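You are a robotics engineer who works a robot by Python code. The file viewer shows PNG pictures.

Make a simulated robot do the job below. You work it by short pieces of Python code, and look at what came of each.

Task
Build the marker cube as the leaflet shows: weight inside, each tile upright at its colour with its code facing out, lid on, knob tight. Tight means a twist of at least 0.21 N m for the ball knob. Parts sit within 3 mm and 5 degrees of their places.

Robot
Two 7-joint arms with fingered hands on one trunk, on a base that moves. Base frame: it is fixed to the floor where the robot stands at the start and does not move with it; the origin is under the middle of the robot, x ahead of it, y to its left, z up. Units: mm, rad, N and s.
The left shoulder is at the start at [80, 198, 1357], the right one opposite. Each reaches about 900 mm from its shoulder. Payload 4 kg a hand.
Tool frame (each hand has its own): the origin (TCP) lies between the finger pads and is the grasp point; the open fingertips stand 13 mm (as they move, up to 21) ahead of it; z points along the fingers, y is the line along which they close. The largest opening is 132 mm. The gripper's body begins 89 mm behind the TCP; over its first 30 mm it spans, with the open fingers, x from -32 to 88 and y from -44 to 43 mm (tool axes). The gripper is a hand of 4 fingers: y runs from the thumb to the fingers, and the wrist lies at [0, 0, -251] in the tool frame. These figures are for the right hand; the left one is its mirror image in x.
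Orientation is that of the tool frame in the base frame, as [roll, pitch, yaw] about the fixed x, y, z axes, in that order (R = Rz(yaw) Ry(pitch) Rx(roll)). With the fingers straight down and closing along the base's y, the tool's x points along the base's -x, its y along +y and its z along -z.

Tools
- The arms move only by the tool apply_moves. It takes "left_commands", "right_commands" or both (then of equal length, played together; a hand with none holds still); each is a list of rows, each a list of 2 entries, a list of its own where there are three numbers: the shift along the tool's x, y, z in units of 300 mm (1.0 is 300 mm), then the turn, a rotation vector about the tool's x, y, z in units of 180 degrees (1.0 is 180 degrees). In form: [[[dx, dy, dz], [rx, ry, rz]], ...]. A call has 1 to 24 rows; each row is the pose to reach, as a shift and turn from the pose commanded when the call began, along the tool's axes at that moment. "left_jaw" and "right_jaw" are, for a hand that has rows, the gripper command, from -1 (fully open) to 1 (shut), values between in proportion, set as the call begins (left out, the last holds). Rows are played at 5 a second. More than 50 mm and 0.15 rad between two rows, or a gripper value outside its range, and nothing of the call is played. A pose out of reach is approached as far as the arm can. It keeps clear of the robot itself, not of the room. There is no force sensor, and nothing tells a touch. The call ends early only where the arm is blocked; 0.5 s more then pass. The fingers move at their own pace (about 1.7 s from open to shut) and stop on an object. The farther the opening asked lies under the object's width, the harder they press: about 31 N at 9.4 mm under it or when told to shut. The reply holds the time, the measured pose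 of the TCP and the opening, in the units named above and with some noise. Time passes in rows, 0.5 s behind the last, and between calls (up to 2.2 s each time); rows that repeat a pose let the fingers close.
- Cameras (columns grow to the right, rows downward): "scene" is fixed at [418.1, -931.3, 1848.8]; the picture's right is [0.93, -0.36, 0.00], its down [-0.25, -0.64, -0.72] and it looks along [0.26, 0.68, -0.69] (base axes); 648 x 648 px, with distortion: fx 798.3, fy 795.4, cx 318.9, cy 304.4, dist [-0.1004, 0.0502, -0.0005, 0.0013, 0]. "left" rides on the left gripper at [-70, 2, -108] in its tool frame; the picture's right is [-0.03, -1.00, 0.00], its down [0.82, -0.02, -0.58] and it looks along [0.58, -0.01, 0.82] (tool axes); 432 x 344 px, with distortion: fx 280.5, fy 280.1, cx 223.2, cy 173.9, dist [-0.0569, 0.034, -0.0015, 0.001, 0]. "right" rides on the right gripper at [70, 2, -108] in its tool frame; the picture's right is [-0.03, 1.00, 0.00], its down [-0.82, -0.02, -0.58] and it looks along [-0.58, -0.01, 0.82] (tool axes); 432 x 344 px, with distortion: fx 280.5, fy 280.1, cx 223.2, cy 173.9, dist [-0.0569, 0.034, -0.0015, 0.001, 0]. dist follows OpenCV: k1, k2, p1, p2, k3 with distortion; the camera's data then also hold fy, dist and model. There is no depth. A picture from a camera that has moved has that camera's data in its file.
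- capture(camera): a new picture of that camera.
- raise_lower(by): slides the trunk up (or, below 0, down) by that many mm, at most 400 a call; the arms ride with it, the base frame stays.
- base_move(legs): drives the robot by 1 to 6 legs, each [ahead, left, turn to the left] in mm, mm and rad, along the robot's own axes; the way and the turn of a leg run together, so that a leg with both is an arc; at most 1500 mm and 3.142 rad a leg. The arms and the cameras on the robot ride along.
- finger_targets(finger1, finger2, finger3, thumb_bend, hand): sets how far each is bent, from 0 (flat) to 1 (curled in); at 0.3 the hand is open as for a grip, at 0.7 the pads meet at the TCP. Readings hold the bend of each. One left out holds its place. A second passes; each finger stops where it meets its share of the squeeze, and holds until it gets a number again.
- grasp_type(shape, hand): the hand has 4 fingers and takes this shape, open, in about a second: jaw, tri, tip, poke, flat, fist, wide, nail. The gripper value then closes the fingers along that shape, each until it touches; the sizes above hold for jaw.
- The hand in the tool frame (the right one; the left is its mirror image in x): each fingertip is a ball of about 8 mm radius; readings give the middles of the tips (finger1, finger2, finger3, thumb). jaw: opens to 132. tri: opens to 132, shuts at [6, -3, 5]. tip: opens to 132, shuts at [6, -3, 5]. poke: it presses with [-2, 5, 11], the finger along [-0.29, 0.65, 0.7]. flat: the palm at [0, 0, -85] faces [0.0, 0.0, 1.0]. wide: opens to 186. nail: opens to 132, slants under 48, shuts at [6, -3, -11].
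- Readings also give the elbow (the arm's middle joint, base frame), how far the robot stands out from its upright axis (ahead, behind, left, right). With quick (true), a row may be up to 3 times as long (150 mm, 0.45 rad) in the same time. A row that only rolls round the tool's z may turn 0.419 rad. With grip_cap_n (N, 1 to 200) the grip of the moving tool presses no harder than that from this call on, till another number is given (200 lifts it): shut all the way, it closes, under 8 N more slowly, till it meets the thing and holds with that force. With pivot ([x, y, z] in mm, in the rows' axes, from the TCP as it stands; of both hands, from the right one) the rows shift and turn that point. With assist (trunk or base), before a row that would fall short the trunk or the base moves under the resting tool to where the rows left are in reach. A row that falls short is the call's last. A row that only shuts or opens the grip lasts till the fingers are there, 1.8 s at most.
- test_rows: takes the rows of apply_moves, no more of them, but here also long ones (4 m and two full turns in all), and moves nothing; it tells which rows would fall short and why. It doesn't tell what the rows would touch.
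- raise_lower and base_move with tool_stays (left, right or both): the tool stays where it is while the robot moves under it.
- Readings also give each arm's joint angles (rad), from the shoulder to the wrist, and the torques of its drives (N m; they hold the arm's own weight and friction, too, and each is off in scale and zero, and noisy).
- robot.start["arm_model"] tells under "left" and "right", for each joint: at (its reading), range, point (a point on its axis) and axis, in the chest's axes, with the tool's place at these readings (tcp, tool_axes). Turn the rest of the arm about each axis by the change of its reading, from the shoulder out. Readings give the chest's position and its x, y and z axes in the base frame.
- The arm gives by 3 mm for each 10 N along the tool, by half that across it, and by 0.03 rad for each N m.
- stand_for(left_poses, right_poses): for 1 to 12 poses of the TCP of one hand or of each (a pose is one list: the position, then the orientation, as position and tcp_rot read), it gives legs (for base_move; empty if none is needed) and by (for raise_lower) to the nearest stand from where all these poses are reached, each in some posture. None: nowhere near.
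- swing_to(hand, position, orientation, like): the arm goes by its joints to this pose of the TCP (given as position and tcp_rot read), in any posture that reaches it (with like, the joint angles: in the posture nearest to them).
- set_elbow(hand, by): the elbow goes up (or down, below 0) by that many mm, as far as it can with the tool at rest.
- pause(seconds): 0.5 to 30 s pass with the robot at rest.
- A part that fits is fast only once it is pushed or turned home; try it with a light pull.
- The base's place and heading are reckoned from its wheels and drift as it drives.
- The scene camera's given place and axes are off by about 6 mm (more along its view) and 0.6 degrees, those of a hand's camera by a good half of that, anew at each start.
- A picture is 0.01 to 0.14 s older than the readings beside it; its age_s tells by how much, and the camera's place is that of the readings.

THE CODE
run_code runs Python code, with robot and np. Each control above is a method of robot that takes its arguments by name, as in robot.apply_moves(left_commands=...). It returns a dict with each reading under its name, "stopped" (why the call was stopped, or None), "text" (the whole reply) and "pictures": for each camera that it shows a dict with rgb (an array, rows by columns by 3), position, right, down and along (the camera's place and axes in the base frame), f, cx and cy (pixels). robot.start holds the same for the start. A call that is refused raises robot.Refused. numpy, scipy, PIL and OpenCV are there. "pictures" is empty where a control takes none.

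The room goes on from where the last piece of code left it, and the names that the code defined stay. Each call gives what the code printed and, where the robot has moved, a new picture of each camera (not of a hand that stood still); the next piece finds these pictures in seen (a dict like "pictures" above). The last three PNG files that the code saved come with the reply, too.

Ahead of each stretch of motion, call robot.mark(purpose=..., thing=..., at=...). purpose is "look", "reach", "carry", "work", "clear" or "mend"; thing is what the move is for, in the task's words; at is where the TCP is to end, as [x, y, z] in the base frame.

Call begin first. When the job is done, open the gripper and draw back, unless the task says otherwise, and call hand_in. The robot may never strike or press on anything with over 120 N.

Request:
begin()

```text
The code runs in /workdir/runs/start0.
t: 0.0
left_position: [429.4, 317.2, 1014.3]
left_tcp_rot: [3.141, -0.001, -3.141]
left_gripper_width: 132.0
left_shape: jaw
left_bend: [0.3, 0.3, 0.3, 0.3]
left_fingertips: [[-17.7, 74.0, 5.2], [17.3, 74.3, 4.5], [17.3, -73.8, 5.0], [-18.0, -74.0, 5.2]]
left_joint angles: [0.33, -0.567, 1.662, 0.911, 1.129, -2.677, 2.37]
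left_joint torques: [0.0, 7.29, 11.92, 5.11, 0.1, 0.03, 0.02]
left_elbow: [149.0, 222.7, 1170.7]
right_position: [386.0, -45.1, 1014.9]
right_tcp_rot: [-3.141, 0.0, -3.141]
right_gripper_width: 132.1
right_shape: jaw
right_bend: [0.3, 0.3, 0.3, 0.3]
right_fingertips: [[17.9, 74.4, 4.7], [-18.7, 73.9, 5.9], [-17.8, -74.1, 4.3], [18.3, -74.2, 4.5]]
right_joint angles: [-0.461, -0.661, 1.6, 1.122, 1.847, 2.861, 0.737]
right_joint torques: [-1.47, 7.08, 9.85, 6.36, -0.31, -0.08, 0.01]
right_elbow: [132.6, -172.6, 1153.0]
trunk travel left (down, up): [-767.0, 73.0]
robot x, y, heading: [-1.9, -0.9, 0.003]
stands out: [524.0, 275.0, 401.0, 319.0]
chest position: [2.7, 1.0, 1355.9]
chest axes: [[1.0, 0.0, -0.0014], [0.0, 1.0, -0.0005], [0.0014, 0.0005, 1.0]]
at 0 s; pictures: scene, right, left
```

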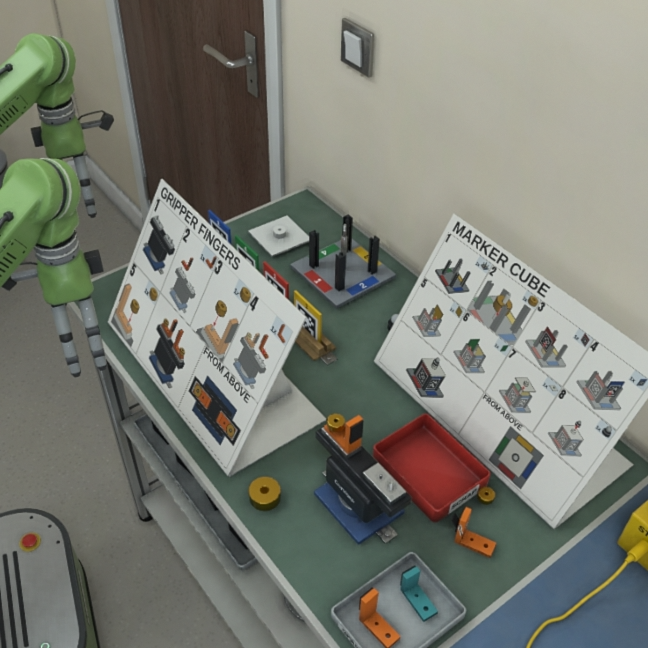

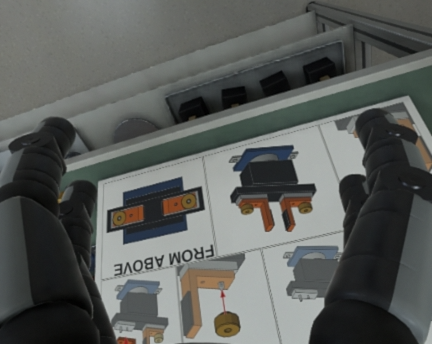

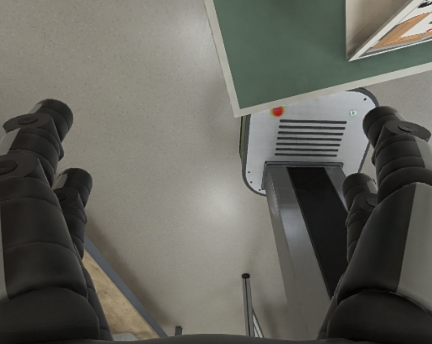

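```python
from PIL import Image
import cv2, os
print(os.getcwd())
S=robot.start
print(S.keys())
P=S['pictures']
for k,v in P.items():
    print(k,{a:(b if a!='rgb' else b.shape) for a,b in v.items()})
print(S['arm_model'])
def crop(img,box,s,name):
    im=Image.fromarray(np.asarray(img).astype(np.uint8)).crop(box)
    im=im.resize((int(im.width*s),int(im.height*s)),Image.LANCZOS); im.save(name)
crop(P['scene']['rgb'],(370,200,648,530),4,'a.png')
crop(P['scene']['rgb'],(190,170,420,380),5,'b.png')
```

```text
/workdir/runs/start0
dict_keys(['stopped', 'text', 't', 'left_position', 'left_tcp_rot', 'left_gripper_width', 'left_shape', 'left_bend', 'left_fingertips', 'left_joint angles', 'left_joint torques', 'left_elbow', 'right_position', 'right_tcp_rot', 'right_gripper_width', 'right_shape', 'right_bend', 'right_fingertips', 'right_joint angles', 'right_joint torques', 'right_elbow', 'trunk travel left (down, up)', 'robot x, y, heading', 'stands out', 'chest position', 'chest axes', 'pictures', 'arm_model'])
scene {'position': array([ 418.1, -931.3, 1848.8]), 'right': array([ 0.9333, -0.3592,  0.    ]), 'down': array([-0.248 , -0.6445, -0.7233]), 'along': array([ 0.2598,  0.675 , -0.6906]), 'f': 798.3, 'cx': 318.9, 'cy': 304.4, 'fy': 795.4, 'dist': array([-0.1004,  0.0502, -0.0005,  0.0013,  0.    ]), 'model': 'radial', 'age_s': 0.067, 'rgb': (648, 648, 3)}
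right {'position': array([ 316.7,  -43.9, 1121.5]), 'right': array([ 0.0259,  0.9997, -0.0014]), 'down': array([ 0.8163, -0.0204,  0.5772]), 'along': array([ 0.577 , -0.016 , -0.8166]), 'f': 280.5, 'cx': 223.2, 'cy': 173.9, 'fy': 280.1, 'dist': array([-0.0569,  0.034 , -0.0015,  0.001 ,  0.    ]), 'model': 'radial', 'age_s': 0.038, 'rgb': (344, 432, 3)}
left {'position': array([ 498.8,  318.2, 1123.5]), 'right': array([ 2.390e-02, -9.997e-01, -6.000e-04]), 'down': array([-0.8163, -0.0199,  0.5773]), 'along': array([-0.5771, -0.0133, -0.8166]), 'f': 280.5, 'cx': 223.2, 'cy': 173.9, 'fy': 280.1, 'dist': array([-0.0569,  0.034 , -0.0015,  0.001 ,  0.    ]), 'model': 'radial', 'age_s': 0.047, 'rgb': (344, 432, 3)}
{'left': {'at': [0.33004, -0.56706, 1.6612, 0.91176, 1.12853, -2.67716, 2.36946], 'range': [[-1.8675, 1.8675], [-1.15192, 2.16421], [-0.45379, 1.65806], [0.03491, 2.56563], [-2.86234, 2.86234], [-2.86234, 2.86234], [-3.00197, 3.00197]], 'point': [[78.0, 196.8, 100.4], [78.1, 196.8, 0.3], [-7.0, 167.7, -141.4], [149.8, 221.4, -186.2], [247.9, 255.0, -177.6], [425.8, 315.9, -89.9], [426.0, 316.0, -159.9]], 'axis': [[-0.0014, -0.0005, 1.0], [0.324, -0.946, 0.0], [0.324, -0.946, 0.0], [0.324, -0.946, 0.0], [-0.8573, -0.2936, -0.4228], [-0.6218, -0.6047, 0.4977], [-0.0025, -0.0015, 1.0]], 'slides': [False, False, False, False, False, False, False], 'tcp': [426.5, 316.3, -341.2], 'tool_axes': [[-1.0, 0.0003, -0.0025], [0.0003, 1.0, 0.0014], [0.0025, 0.0015, -1.0]]}, 'right': {'at': [-0.46059, -0.66148, 1.59994, 1.1226, 1.84673, 2.86025, 0.73653], 'range': [[-1.8675, 1.8675], [-1.15192, 2.16421], [-0.45379, 1.65806], [0.03491, 2.56563], [-2.86234, 2.86234], [-2.86234, 2.86234], [-3.00197, 3.00197]], 'point': [[78.0, -198.3, 100.2], [78.1, -198.2, 0.1], [-14.1, -244.0, -132.5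], [126.4, -174.3, -202.5], [218.8, -128.5, -188.1], [382.6, -47.2, -90.2], [382.7, -47.1, -160.2]], 'axis': [[0.0014, 0.0005, -1.0], [0.4444, -0.8958, 0.0002], [0.4444, -0.8958, 0.0002], [0.4444, -0.8958, 0.0002], [0.7896, 0.3918, 0.4722], [0.6426, 0.582, -0.4983], [0.0021, 0.0008, -1.0]], 'slides': [False, False, False, False, False, False, False], 'tcp': [383.1, -47.0, -341.5], 'tool_axes': [[-1.0, 0.0001, -0.0021], [0.0001, 1.0, 0.0008], [0.0021, 0.0008, -1.0]]}}
at 0 s; pictures: a.png, b.png
```

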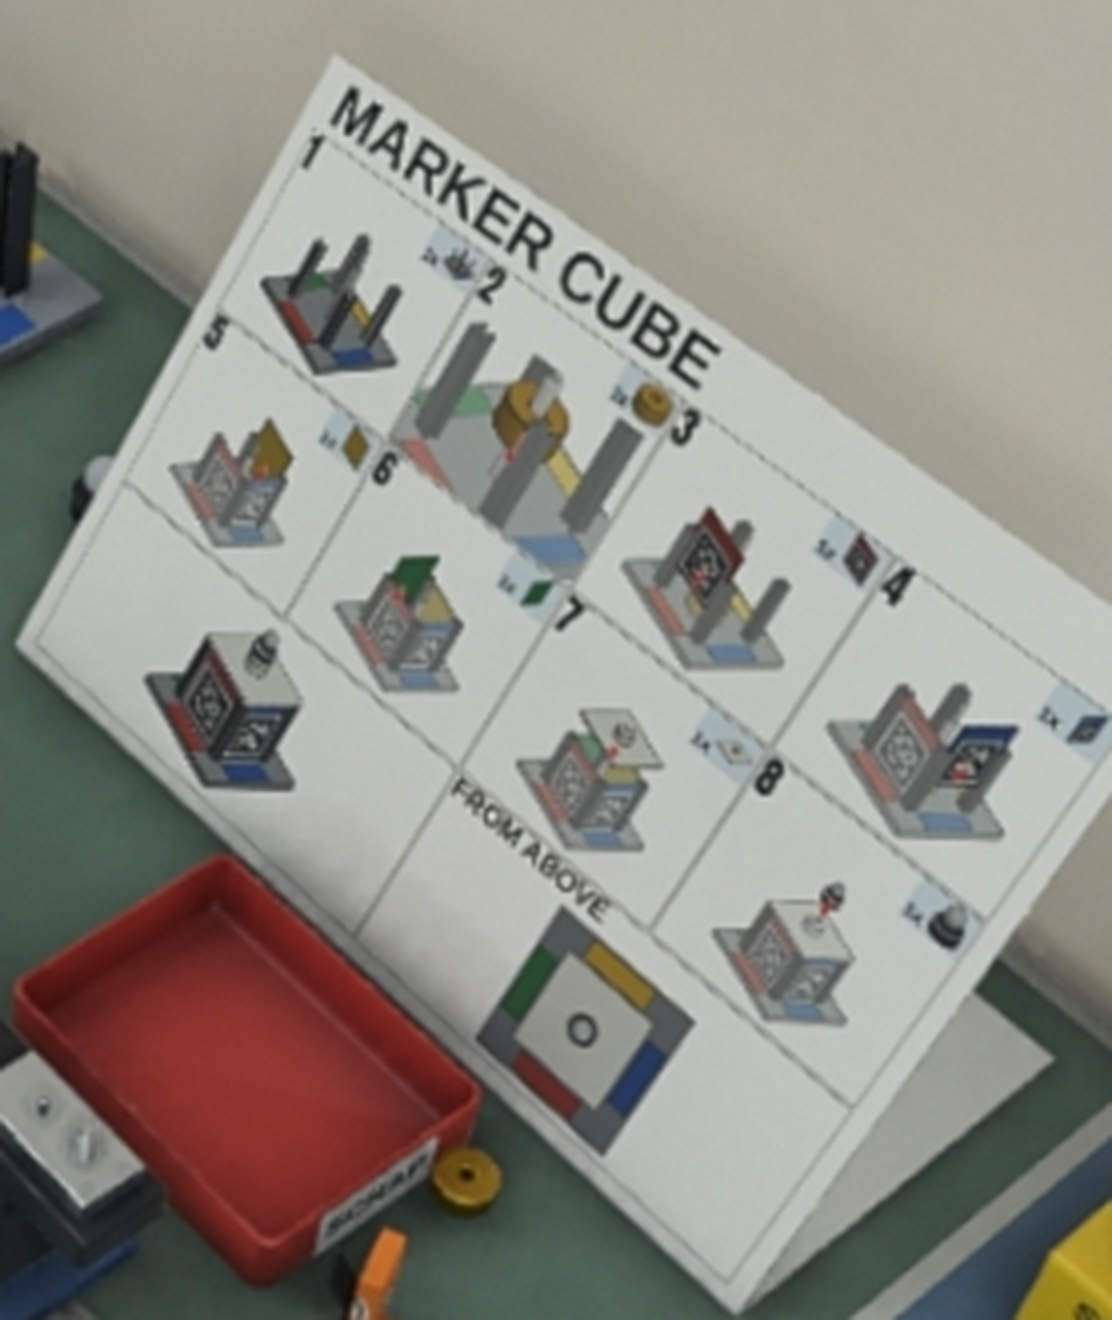

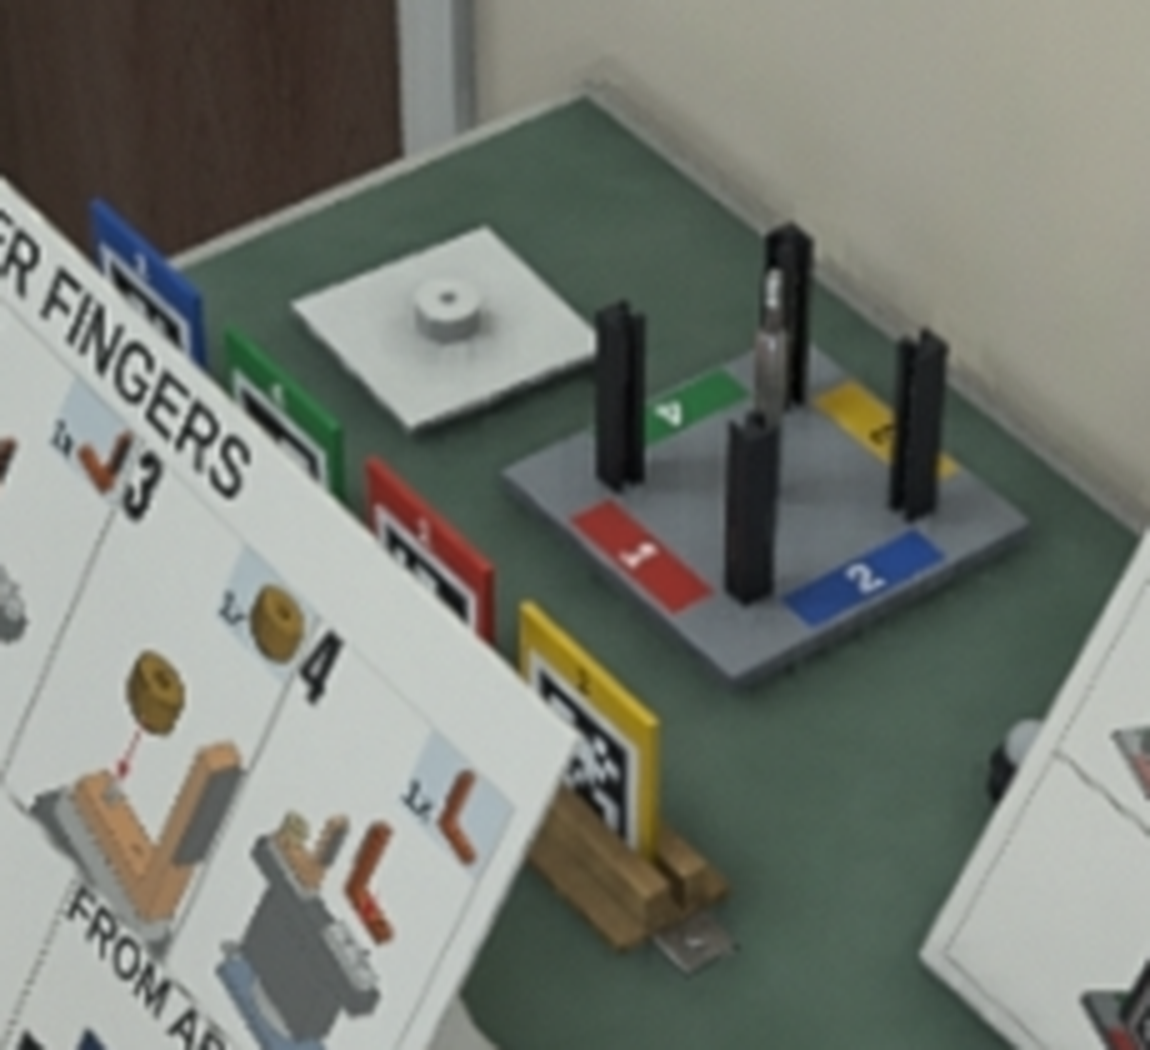

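```python
from scipy.spatial.transform import Rotation as Rot
def avg(cam,n=8):
    ims=[];p=None
    for i in range(n):
        r=robot.capture(camera=cam); p=r['pictures'][cam]; ims.append(p['rgb'].astype(float))
    p=dict(p); p['rgb']=np.clip(np.mean(ims,0),0,255).astype(np.uint8); return p
def K_(p): return np.array([[p['f'],0,p['cx']],[0,p['fy'],p['cy']],[0,0,1.]])
def Rm(p): return np.array([p['right'],p['down'],p['along']],float)
def ray(p,uv):
    x=cv2.undistortPoints(np.array([[uv]],float),K_(p),np.array(p['dist'],float))[0,0]
    d=Rm(p).T@np.array([x[0],x[1],1.]); return np.array(p['position'],float),d/np.linalg.norm(d)
def onz(p,uv,z):
    o,d=ray(p,uv); return o+d*(z-o[2])/d[2]
def proj(p,X):
    X=np.atleast_2d(np.array(X,float)); c=(X-np.array(p['position']))@Rm(p).T
    uv,_=cv2.projectPoints(c.reshape(-1,1,3),np.zeros(3),np.zeros(3),K_(p),np.array(p['dist'],float)); return uv[:,0]
def tri(*obs):
    A=np.zeros((3,3));b=np.zeros(3);rs=[]
    for p,uv in obs:
        o,d=ray(p,uv); M=np.eye(3)-np.outer(d,d); A+=M;b+=M@o; rs.append((o,M))
    X=np.linalg.solve(A,b); return X,[round(float(np.linalg.norm(M@(X-o))),2) for o,M in rs]
def zoom(p,box,s,name,grid=10,pts=None,gamma=1.0):
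    img=p['rgb'] if isinstance(p,dict) else p
    x0,y0,x1,y1=box
    sub=np.ascontiguousarray(img[y0:y1,x0:x1])
    if gamma!=1: sub=(255*(sub/255.)**gamma).astype(np.uint8)
    im=cv2.resize(sub,None,fx=s,fy=s,interpolation=cv2.INTER_CUBIC)
    if grid:
        for x in range((x0//grid+1)*grid,x1,grid):
            X=int(round((x-x0+.5)*s)); cv2.line(im,(X,0),(X,8),(255,255,0),1); cv2.putText(im,str(x),(X-12,20),0,0.38,(255,255,0),1)
        for y in range((y0//grid+1)*grid,y1,grid):
            Y=int(round((y-y0+.5)*s)); cv2.line(im,(0,Y),(8,Y),(255,255,0),1); cv2.putText(im,str(y),(10,Y+4),0,0.38,(255,255,0),1)
    if pts is not None:
        for u,v in pts:
            cv2.drawMarker(im,(int(round((u-x0+.5)*s-.5)),int(round((v-y0+.5)*s-.5))),(255,0,255),cv2.MARKER_CROSS,9,1)
    Image.fromarray(im).save(name)
sc0=avg('scene',10); l0=avg('left',4); r0=avg('right',4)
print(robot.capture(camera='scene')['text'])
src=np.float32([[454,213],[680,370],[555,529],[374,361]])
H=cv2.getPerspectiveTransform(src,np.float32([[0,0],[1400,0],[1400,1000],[0,1000]]))
Image.fromarray(cv2.warpPerspective(sc0['rgb'],H,(1400,1000),flags=cv2.INTER_LANCZOS4)).save('a.png')
zoom(sc0,(70,160,330,420),4,'b.png',20)
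zoom(sc0,(220,400,520,648),4,'c.png',20)
```

```text
taken
at 0 s; pictures: a.png, b.png, c.png
```

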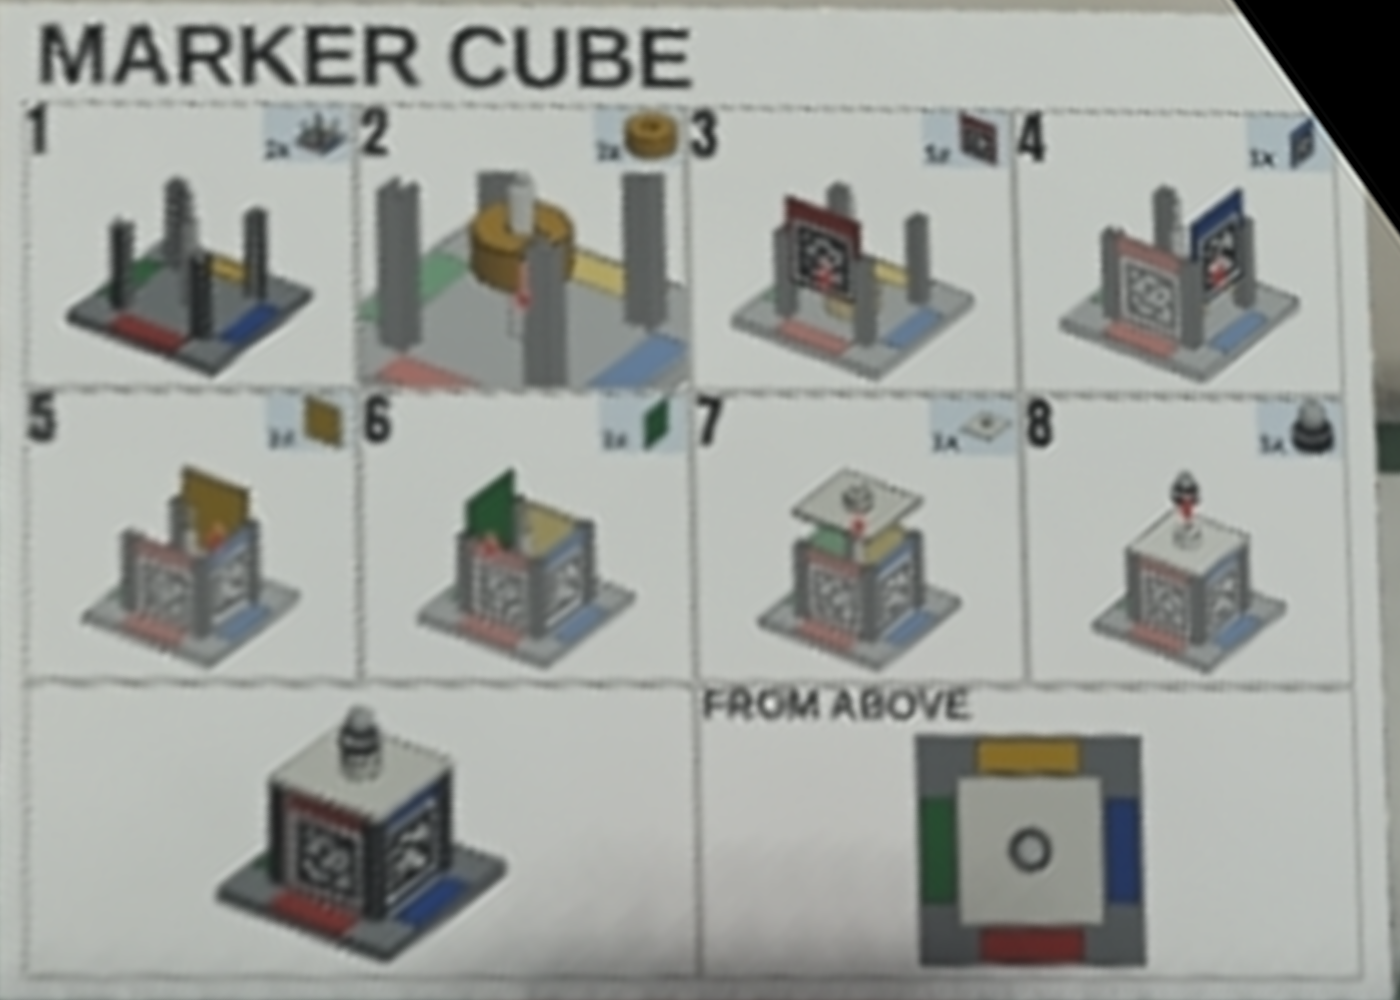

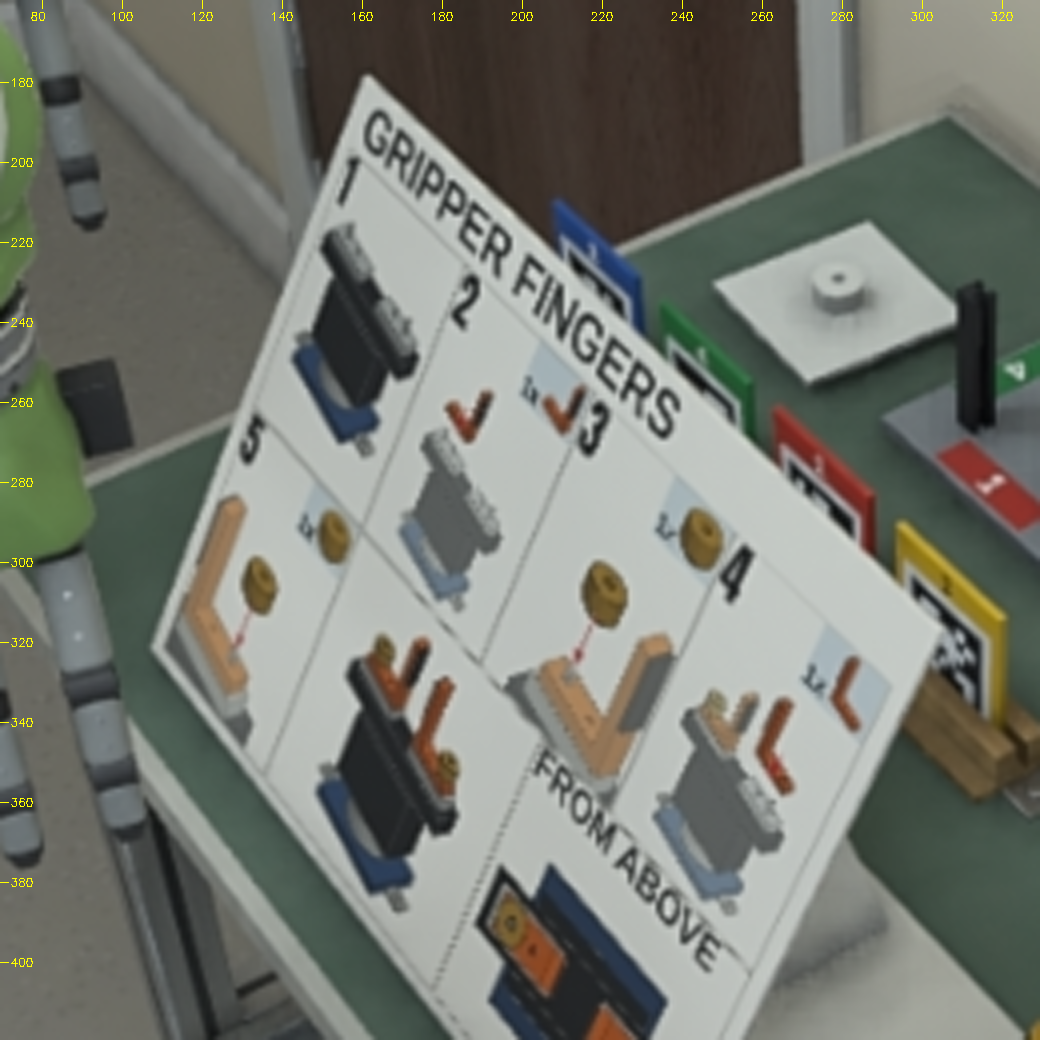

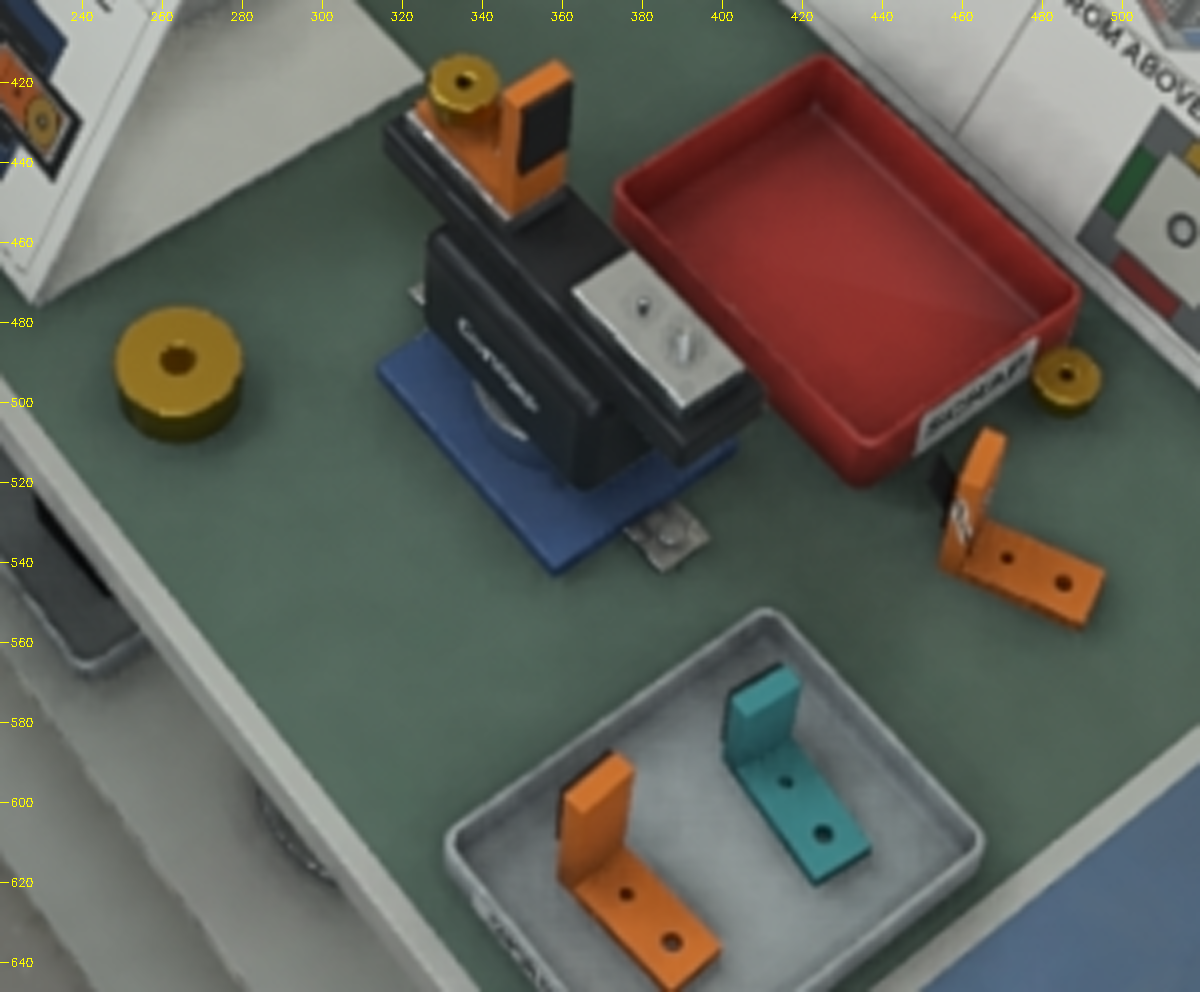

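```python
zoom(l0,(190,0,432,140),5,'a.png',20)
zoom(r0,(60,60,432,344),3,'b.png',20)
zoom(sc0,(90,280,330,490),5,'c.png',20)
```

```text
at 0 s; pictures: a.png, b.png, c.png
```

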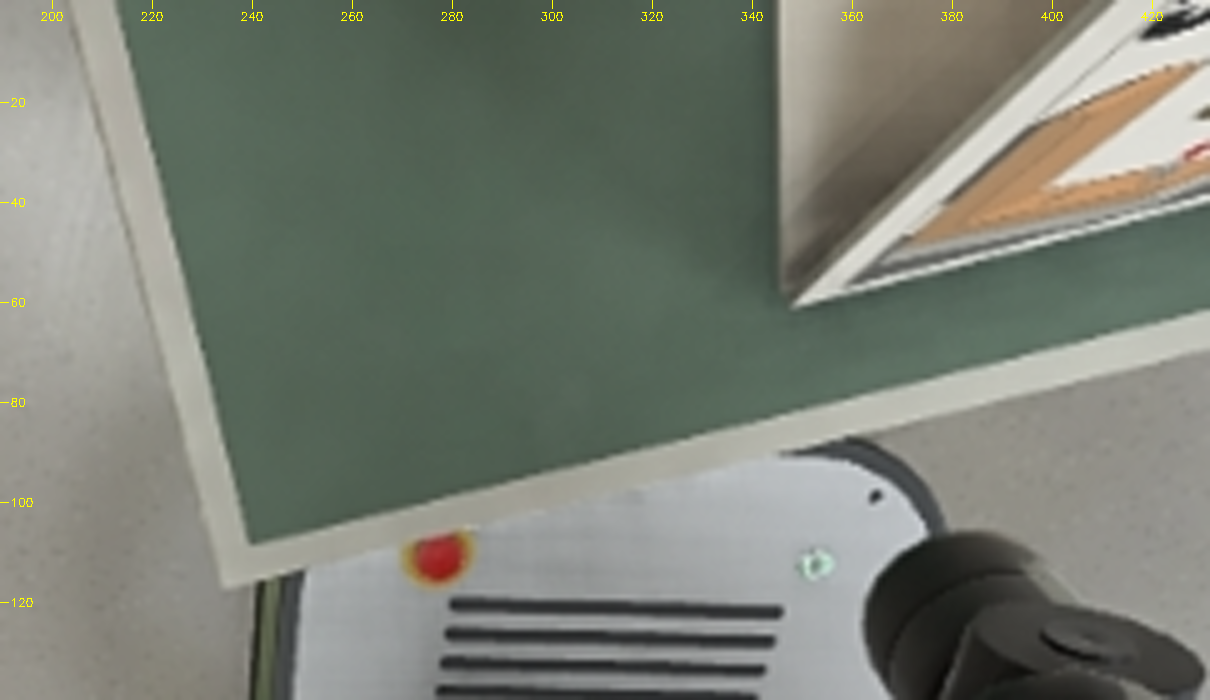

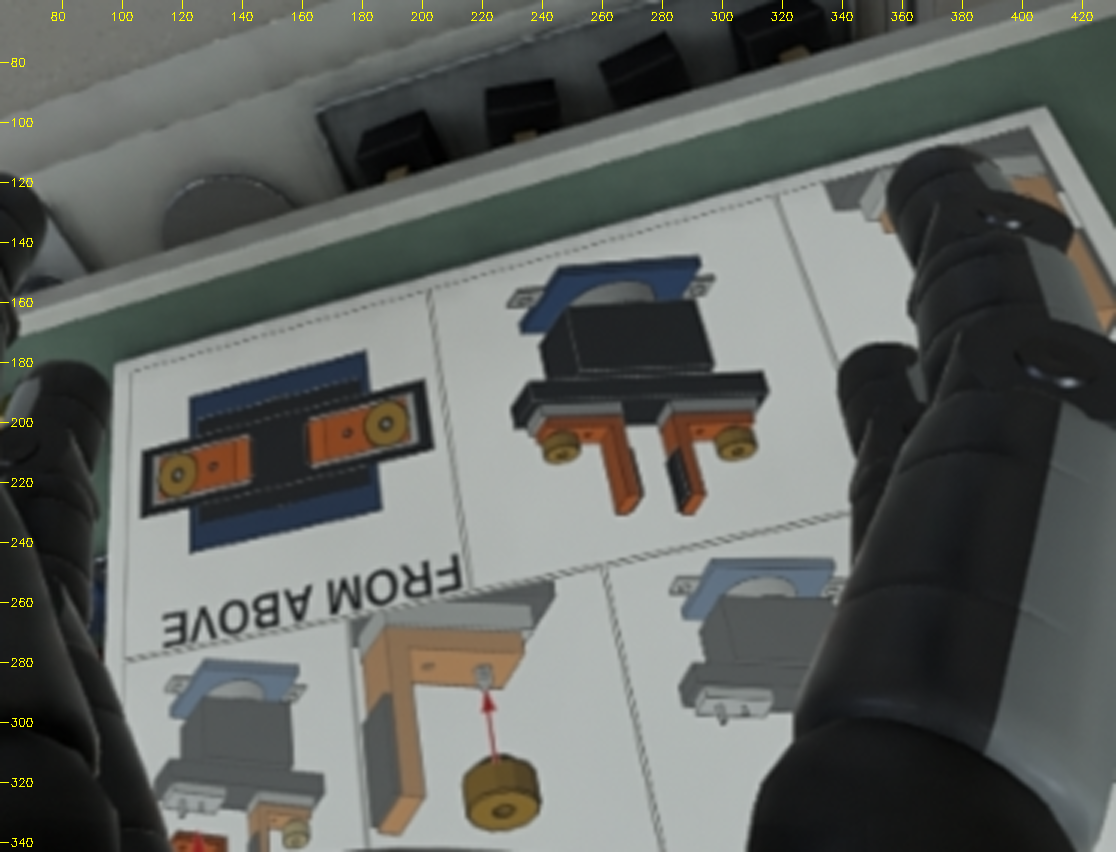

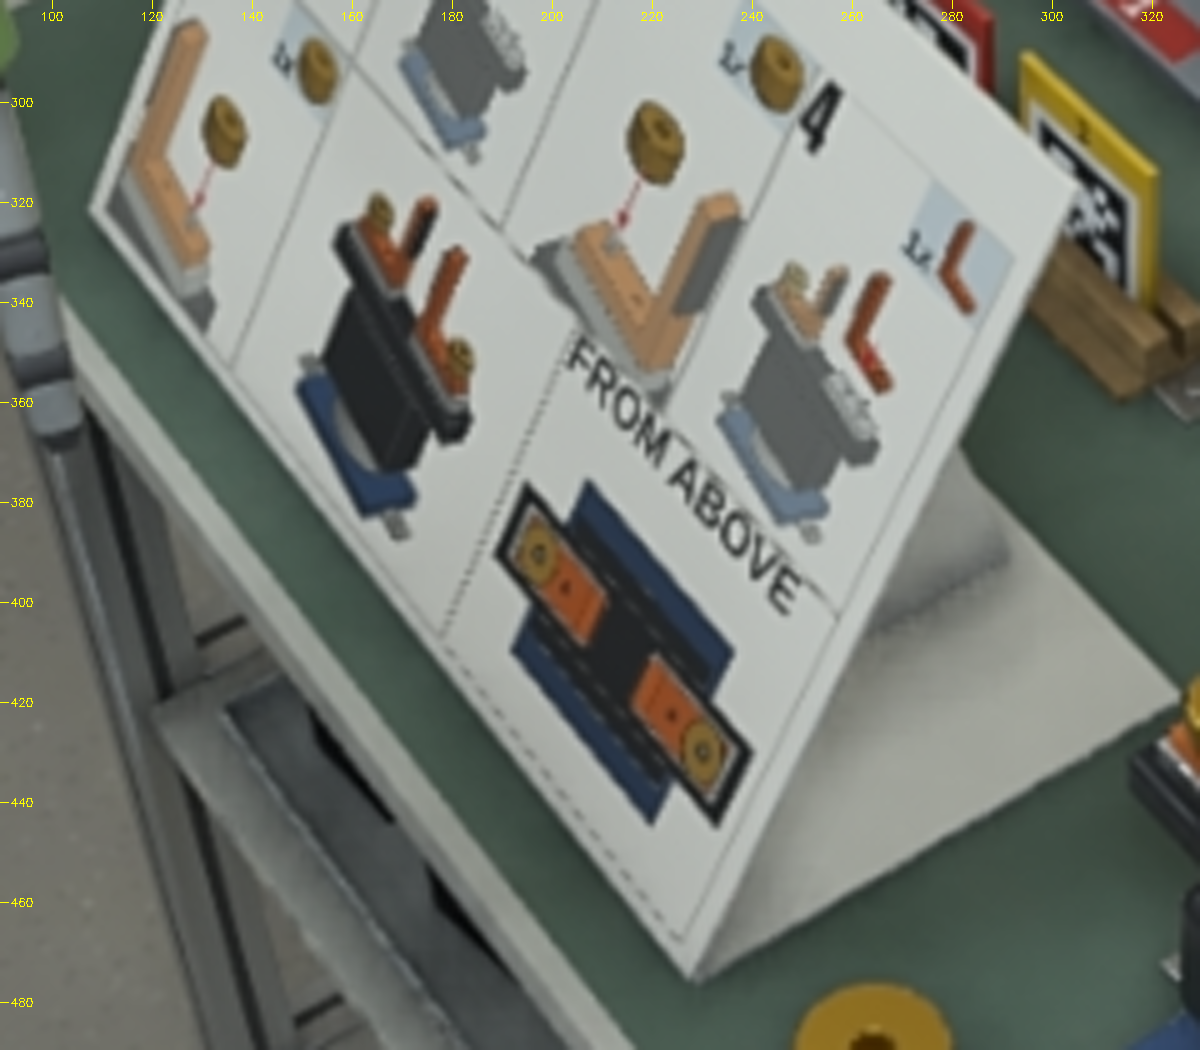

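```python
print(tri((sc0,(106.7,321)),(l0,(347.5,61)),(r0,(407.5,94.5))))
print(tri((l0,(347.5,61)),(r0,(407.5,94.5))))
print(tri((sc0,(228,475)),(r0,(97,180))))
print(tri((sc0,(230,429.4)),(r0,(118.3,217.2))))
print(tri((sc0,(197.2,389.8)),(r0,(187.8,200.3))))
print(tri((sc0,(213.7,324.5)),(r0,(221.3,289))))
```

```text
(array([428.70348054, 177.52657181, 806.37956229]), [8.01, 3.55, 9.88])
(array([430.81448164, 175.24111488, 797.43503404]), [4.78, 4.78])
(array([ 540.03161316, -225.09440375,  813.14640164]), [0.63, 0.63])
(array([ 559.97886657, -182.96580039,  867.24355537]), [0.11, 0.11])
(array([532.25828956, -91.16298671, 870.28611776]), [0.84, 0.84])
(array([579.26017511, -50.60484206, 959.76688472]), [3.82, 3.82])
at 0 s; pictures: none, as the robot has not moved
```

```python
ZT=803
np.set_printoptions(precision=1,suppress=True,linewidth=160)
def b2(x,y): return (190+x/5-.5,170+y/5-.5)
for n,uv,z in [('tabFarL',b2(590,90),ZT),('tabR',(648,478),ZT),('tabfront',(337,648),ZT),('tabside',(437,648),ZT),
 ('weight top',(263.7,489),ZT+22),('lidA',b2(292,304),ZT+5),('lidB',b2(486,227),ZT+5),('lidC',b2(412,428),ZT+5),('lidknob',b2(447,298),ZT+20),
 ('baseA',b2(503,470),ZT+12),('baseB',b2(737,678),ZT+12),('baseC',b2(1028,520),ZT+12),
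 ('post14',b2(620,482),ZT+12),('post12',b2(750,595),ZT+12),('post23',b2(915,510),ZT+12),
 ('knob',b2(1015,790),ZT+5),('rackend',b2(622,950),ZT),('rackend2',b2(730,893),ZT),
 ('Gleaf br',(228,475),ZT+5),('Gleaf foot',(325.5,418.5),ZT+2),('Mleaf bl',(374,361),ZT+5),('Mleaf br',(555,529),ZT+5),('Mleaf foot',(633,465),ZT+2),('fixture',(358,543),ZT)]:
    print(n,onz(sc0,uv,z))
print('left cam table corner',onz(l0,(234,117),ZT), onz(l0,(204,0),ZT), onz(l0,(431,69),ZT))
for z in (1000,1020,1040,1060):
    print(z,'G top',onz(sc0,(161,178),z),onz(sc0,(305,316),z),'M top',onz(sc0,(453.5,213.5),z))
for z in (870,880,890,900):
    print(z,'yellow',onz(sc0,b2(523,604),z),onz(sc0,b2(658,720),z),'red',onz(sc0,b2(370,458),z),onz(sc0,b2(493,568),z),'green',onz(sc0,b2(228,330),z),onz(sc0,b2(343,430),z),'blue',onz(sc0,b2(94,202),z),onz(sc0,b2(201,298),z))
    print('   post14',onz(sc0,b2(620,312),z),'post12',onz(sc0,b2(753,425),z),'post23',onz(sc0,b2(921,340),z),'post34',onz(sc0,b2(789,234),z))
# top-down ortho
xs=np.arange(1100,300,-1.25);ys=np.arange(500,-700,-1.25)
G=np.stack(np.meshgrid(xs,ys,indexing='ij'),-1).reshape(-1,2)
uv=proj(sc0,np.c_[G,np.full(len(G),ZT)]).reshape(len(xs),len(ys),2).astype(np.float32)
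im=cv2.remap(sc0['rgb'],uv[...,0],uv[...,1],cv2.INTER_CUBIC)
for x in range(400,1100,100):
    r=int((1100-x)/1.25); cv2.putText(im,str(x),(2,r),0,.4,(255,255,0)); cv2.line(im,(0,r),(2000,r),(120,120,0),1)
for y in range(-600,500,100):
    c=int((500-y)/1.25); cv2.putText(im,str(y),(c,12),0,.4,(255,255,0)); cv2.line(im,(c,0),(c,2000),(120,120,0),1)
Image.fromarray(im).save('a.png')
```

```text
tabFarL [924.7 456.4 803. ]
tabR [1150.7 -463.9  803. ]
tabfront [ 596.4 -534.   803. ]
tabside [ 719.7 -582.2  803. ]
weight top [ 581.1 -276.8  825. ]
lidA [751.8 350.1 808. ]
lidB [845.3 371.  808. ]
lidC [773.  255.2 808. ]
lidknob [808.1 312.3 823. ]
baseA [796.  209.7 815. ]
baseB [837.8  65.3 815. ]
baseC [977.7 107.6 815. ]
post14 [836.8 186.2 815. ]
post12 [859.7 106.3 815. ]
post23 [938.8 128.9 815. ]
knob [913.5 -19.9 808. ]
rackend [752.4 -38.2 803. ]
rackend2 [798.4 -26.2 803. ]
Gleaf br [ 540.1 -222.   808. ]
Gleaf foot [ 722.7 -170.2  805. ]
Mleaf bl [848.1 -83.8 808. ]
Mleaf br [ 961.4 -488.2  808. ]
Mleaf foot [1142.3 -435.4  805. ]
fixture [ 683.4 -400.   803. ]
left cam table corner [358.1 301.8 803. ] [481.3 337.  803. ] [422.2  83.  803. ]
1000 G top [ 585.7  323.1 1000. ] [ 708.6 -118.  1000. ] M top [1041.2   29.9 1000. ]
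1020 G top [ 581.8  293.6 1020. ] [ 701.7 -137.1 1020. ] M top [1026.6    7.3 1020. ]
1040 G top [ 577.8  264.  1040. ] [ 694.9 -156.3 1040. ] M top [1011.9  -15.4 1040. ]
1060 G top [ 573.9  234.5 1060. ] [ 688.  -175.5 1060. ] M top [ 997.2  -38.  1060. ]
870 yellow [757.8  76.1 870. ] [781.6   2.3 870. ] red [731.5 173.6 870. ] [754.1  98.4 870. ] green [703.6 267.2 870. ] [727.  192.9 870. ] blue [676.5 367.2 870. ] [699.4 290.5 870. ]
   post14 [850.7 222.4 870. ] post12 [873.4 139.6 870. ] post23 [954.  163.9 870. ] post34 [932.1 245.2 870. ]
880 yellow [754.3  65.8 880. ] [777.9  -7.2 880. ] red [728.3 162.3 880. ] [750.7  87.9 880. ] green [700.7 254.9 880. ] [723.8 181.4 880. ] blue [673.9 354.  880. ] [696.6 278.  880. ]
   post14 [846.3 210.6 880. ] post12 [868.8 128.6 880. ] post23 [948.5 152.7 880. ] post34 [926.8 233.2 880. ]
890 yellow [750.8  55.5 890. ] [774.2 -16.7 890. ] red [725.1 151.  890. ] [747.2  77.4 890. ] green [697.8 242.7 890. ] [720.7 169.9 890. ] blue [671.2 340.7 890. ] [693.7 265.5 890. ]
   post14 [841.9 198.8 890. ] post12 [864.1 117.7 890. ] post23 [943.1 141.5 890. ] post34 [921.6 221.1 890. ]
900 yellow [747.3  45.2 900. ] [770.4 -26.3 900. ] red [721.9 139.7 900. ] [743.8  66.8 900. ] green [694.9 230.4 900. ] [717.5 158.4 900. ] blue [668.6 327.4 900. ] [690.8 253.1 900. ]
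   post14 [837.5 187.  900. ] post12 [859.5 106.8 900. ] post23 [937.6 130.3 900. ] post34 [916.3 209.1 900. ]
at 0 s; pictures: a.png
```

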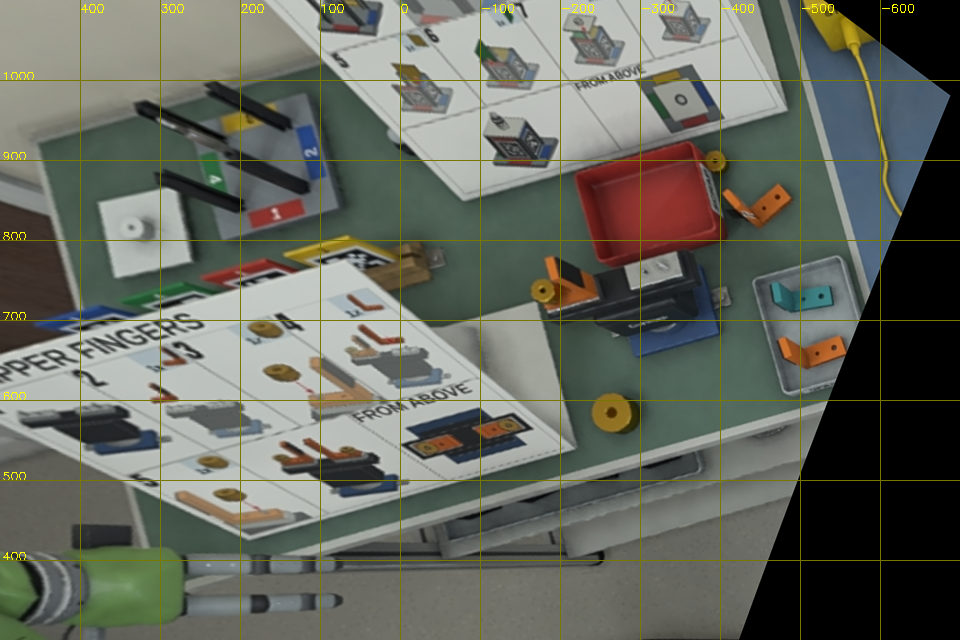

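```python
th=np.radians(15.7)
U=np.array([np.cos(th),np.sin(th),0]);V=np.array([-np.sin(th),np.cos(th),0]);Z=np.array([0,0,1.])
def T(X): X=np.array(X,float); return np.array([X@U,X@V,X[2]])
def B(u,v,z): return u*U+v*V+z*Z
def onu(p,uv,u):
    o,d=ray(p,uv); return o+d*(u-o@U)/(d@U)
print('estop',tri((sc0,(30,541)),(l0,(277,110))))
X,_=tri((sc0,(30,541)),(l0,(277,110)))
for uv in [(241,115),(245,180),(260,193),(365,87),(378,103)]: print('base L',onz(l0,uv,X[2]))
for uv in [(20,508),(55,513),(72,545),(86,610),(98,630)]: print('base S',onz(sc0,uv,X[2]))
print('table',T([358,302,803]),T([481,337,803]),T([422,83,803]),T([596,-534,803]),T([925,456,803]),T([1150.7,-464,803]))
for uv in [(130,232),(90,165),(110,200)]: print('wall foot',T(onz(sc0,uv,0)))
for u in (1020,1040):
    print('switch',T(onu(sc0,(356,47),u)),'handle',T(onu(sc0,(250,63),u)),T(onu(sc0,(205,48),u-50)),'door edges',T(onu(sc0,(262,10),u)),T(onu(sc0,(120,10),u)))
for uv in [(85,240),(160,335),(245,275),(178,327),(100,160),(150,60),(30,60)]: print('left cam floor',onz(l0,uv,0), onz(l0,uv,750))
zoom(sc0,(0,0,400,300),3,'a.png',20)
zoom(l0,(0,100,432,344),3,'b.png',20)
zoom(sc0,(0,340,340,648),3,'c.png',20)
```

```text
estop (array([141.5, 135.6, 257.8]), [5.13, 5.13])
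base L [126.3 251.2 257.8]
base L [-139.7  219.7  257.8]
base L [-202.6  155.6  257.8]
base L [ 231.3 -132.2  257.8]
base L [ 180.8 -191.2  257.8]
base S [125.  233.3 257.8]
base S [200.5 191.7 257.8]
base S [224.6  95.4 257.8]
base S [227.8 -68.3 257.8]
base S [ 243.6 -120.3  257.8]
table [426.4 193.9 803. ] [554.2 194.3 803. ] [428.7 -34.3 803. ] [ 429.3 -675.4  803. ] [1013.9  188.7  803. ] [ 982.2 -758.1  803. ]
wall foot [ 978.5 1278.8    0. ]
wall foot [1049.4 1788.6    0. ]
wall foot [1007.7 1510.4    0. ]
switch [1020.    42.4 1196.3] handle [1020.   413.9 1015.6] [ 970.   526.2 1023.9] door edges [1020.   353.5 1160.5] [1020.  1114.7  904.9]
switch [1040.    66.6 1181.3] handle [1040.   446.6  996.4] [ 990.   563.7 1003.8] door edges [1040.   384.8 1144.7] [1040.  1163.6  883.2]
left cam floor [-803.2 1118.8    0. ] [ 65.9 584.3 750. ]
left cam floor [-1999.9   800.9     0. ] [-331.9  478.7  750. ]
left cam floor [-1117.6   135.3     0. ] [-38.5 257.4 750. ]
left cam floor [-1851.    635.7     0. ] [-282.4  423.7  750. ]
left cam floor [-228.4  892.2    0. ] [257. 509. 750.]
left cam floor [234.2 594.3   0. ] [410.8 410.  750. ]
left cam floor [ 227.4 1063.5    0. ] [408.6 566.  750. ]
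at 0 s; pictures: a.png, b.png, c.png
```

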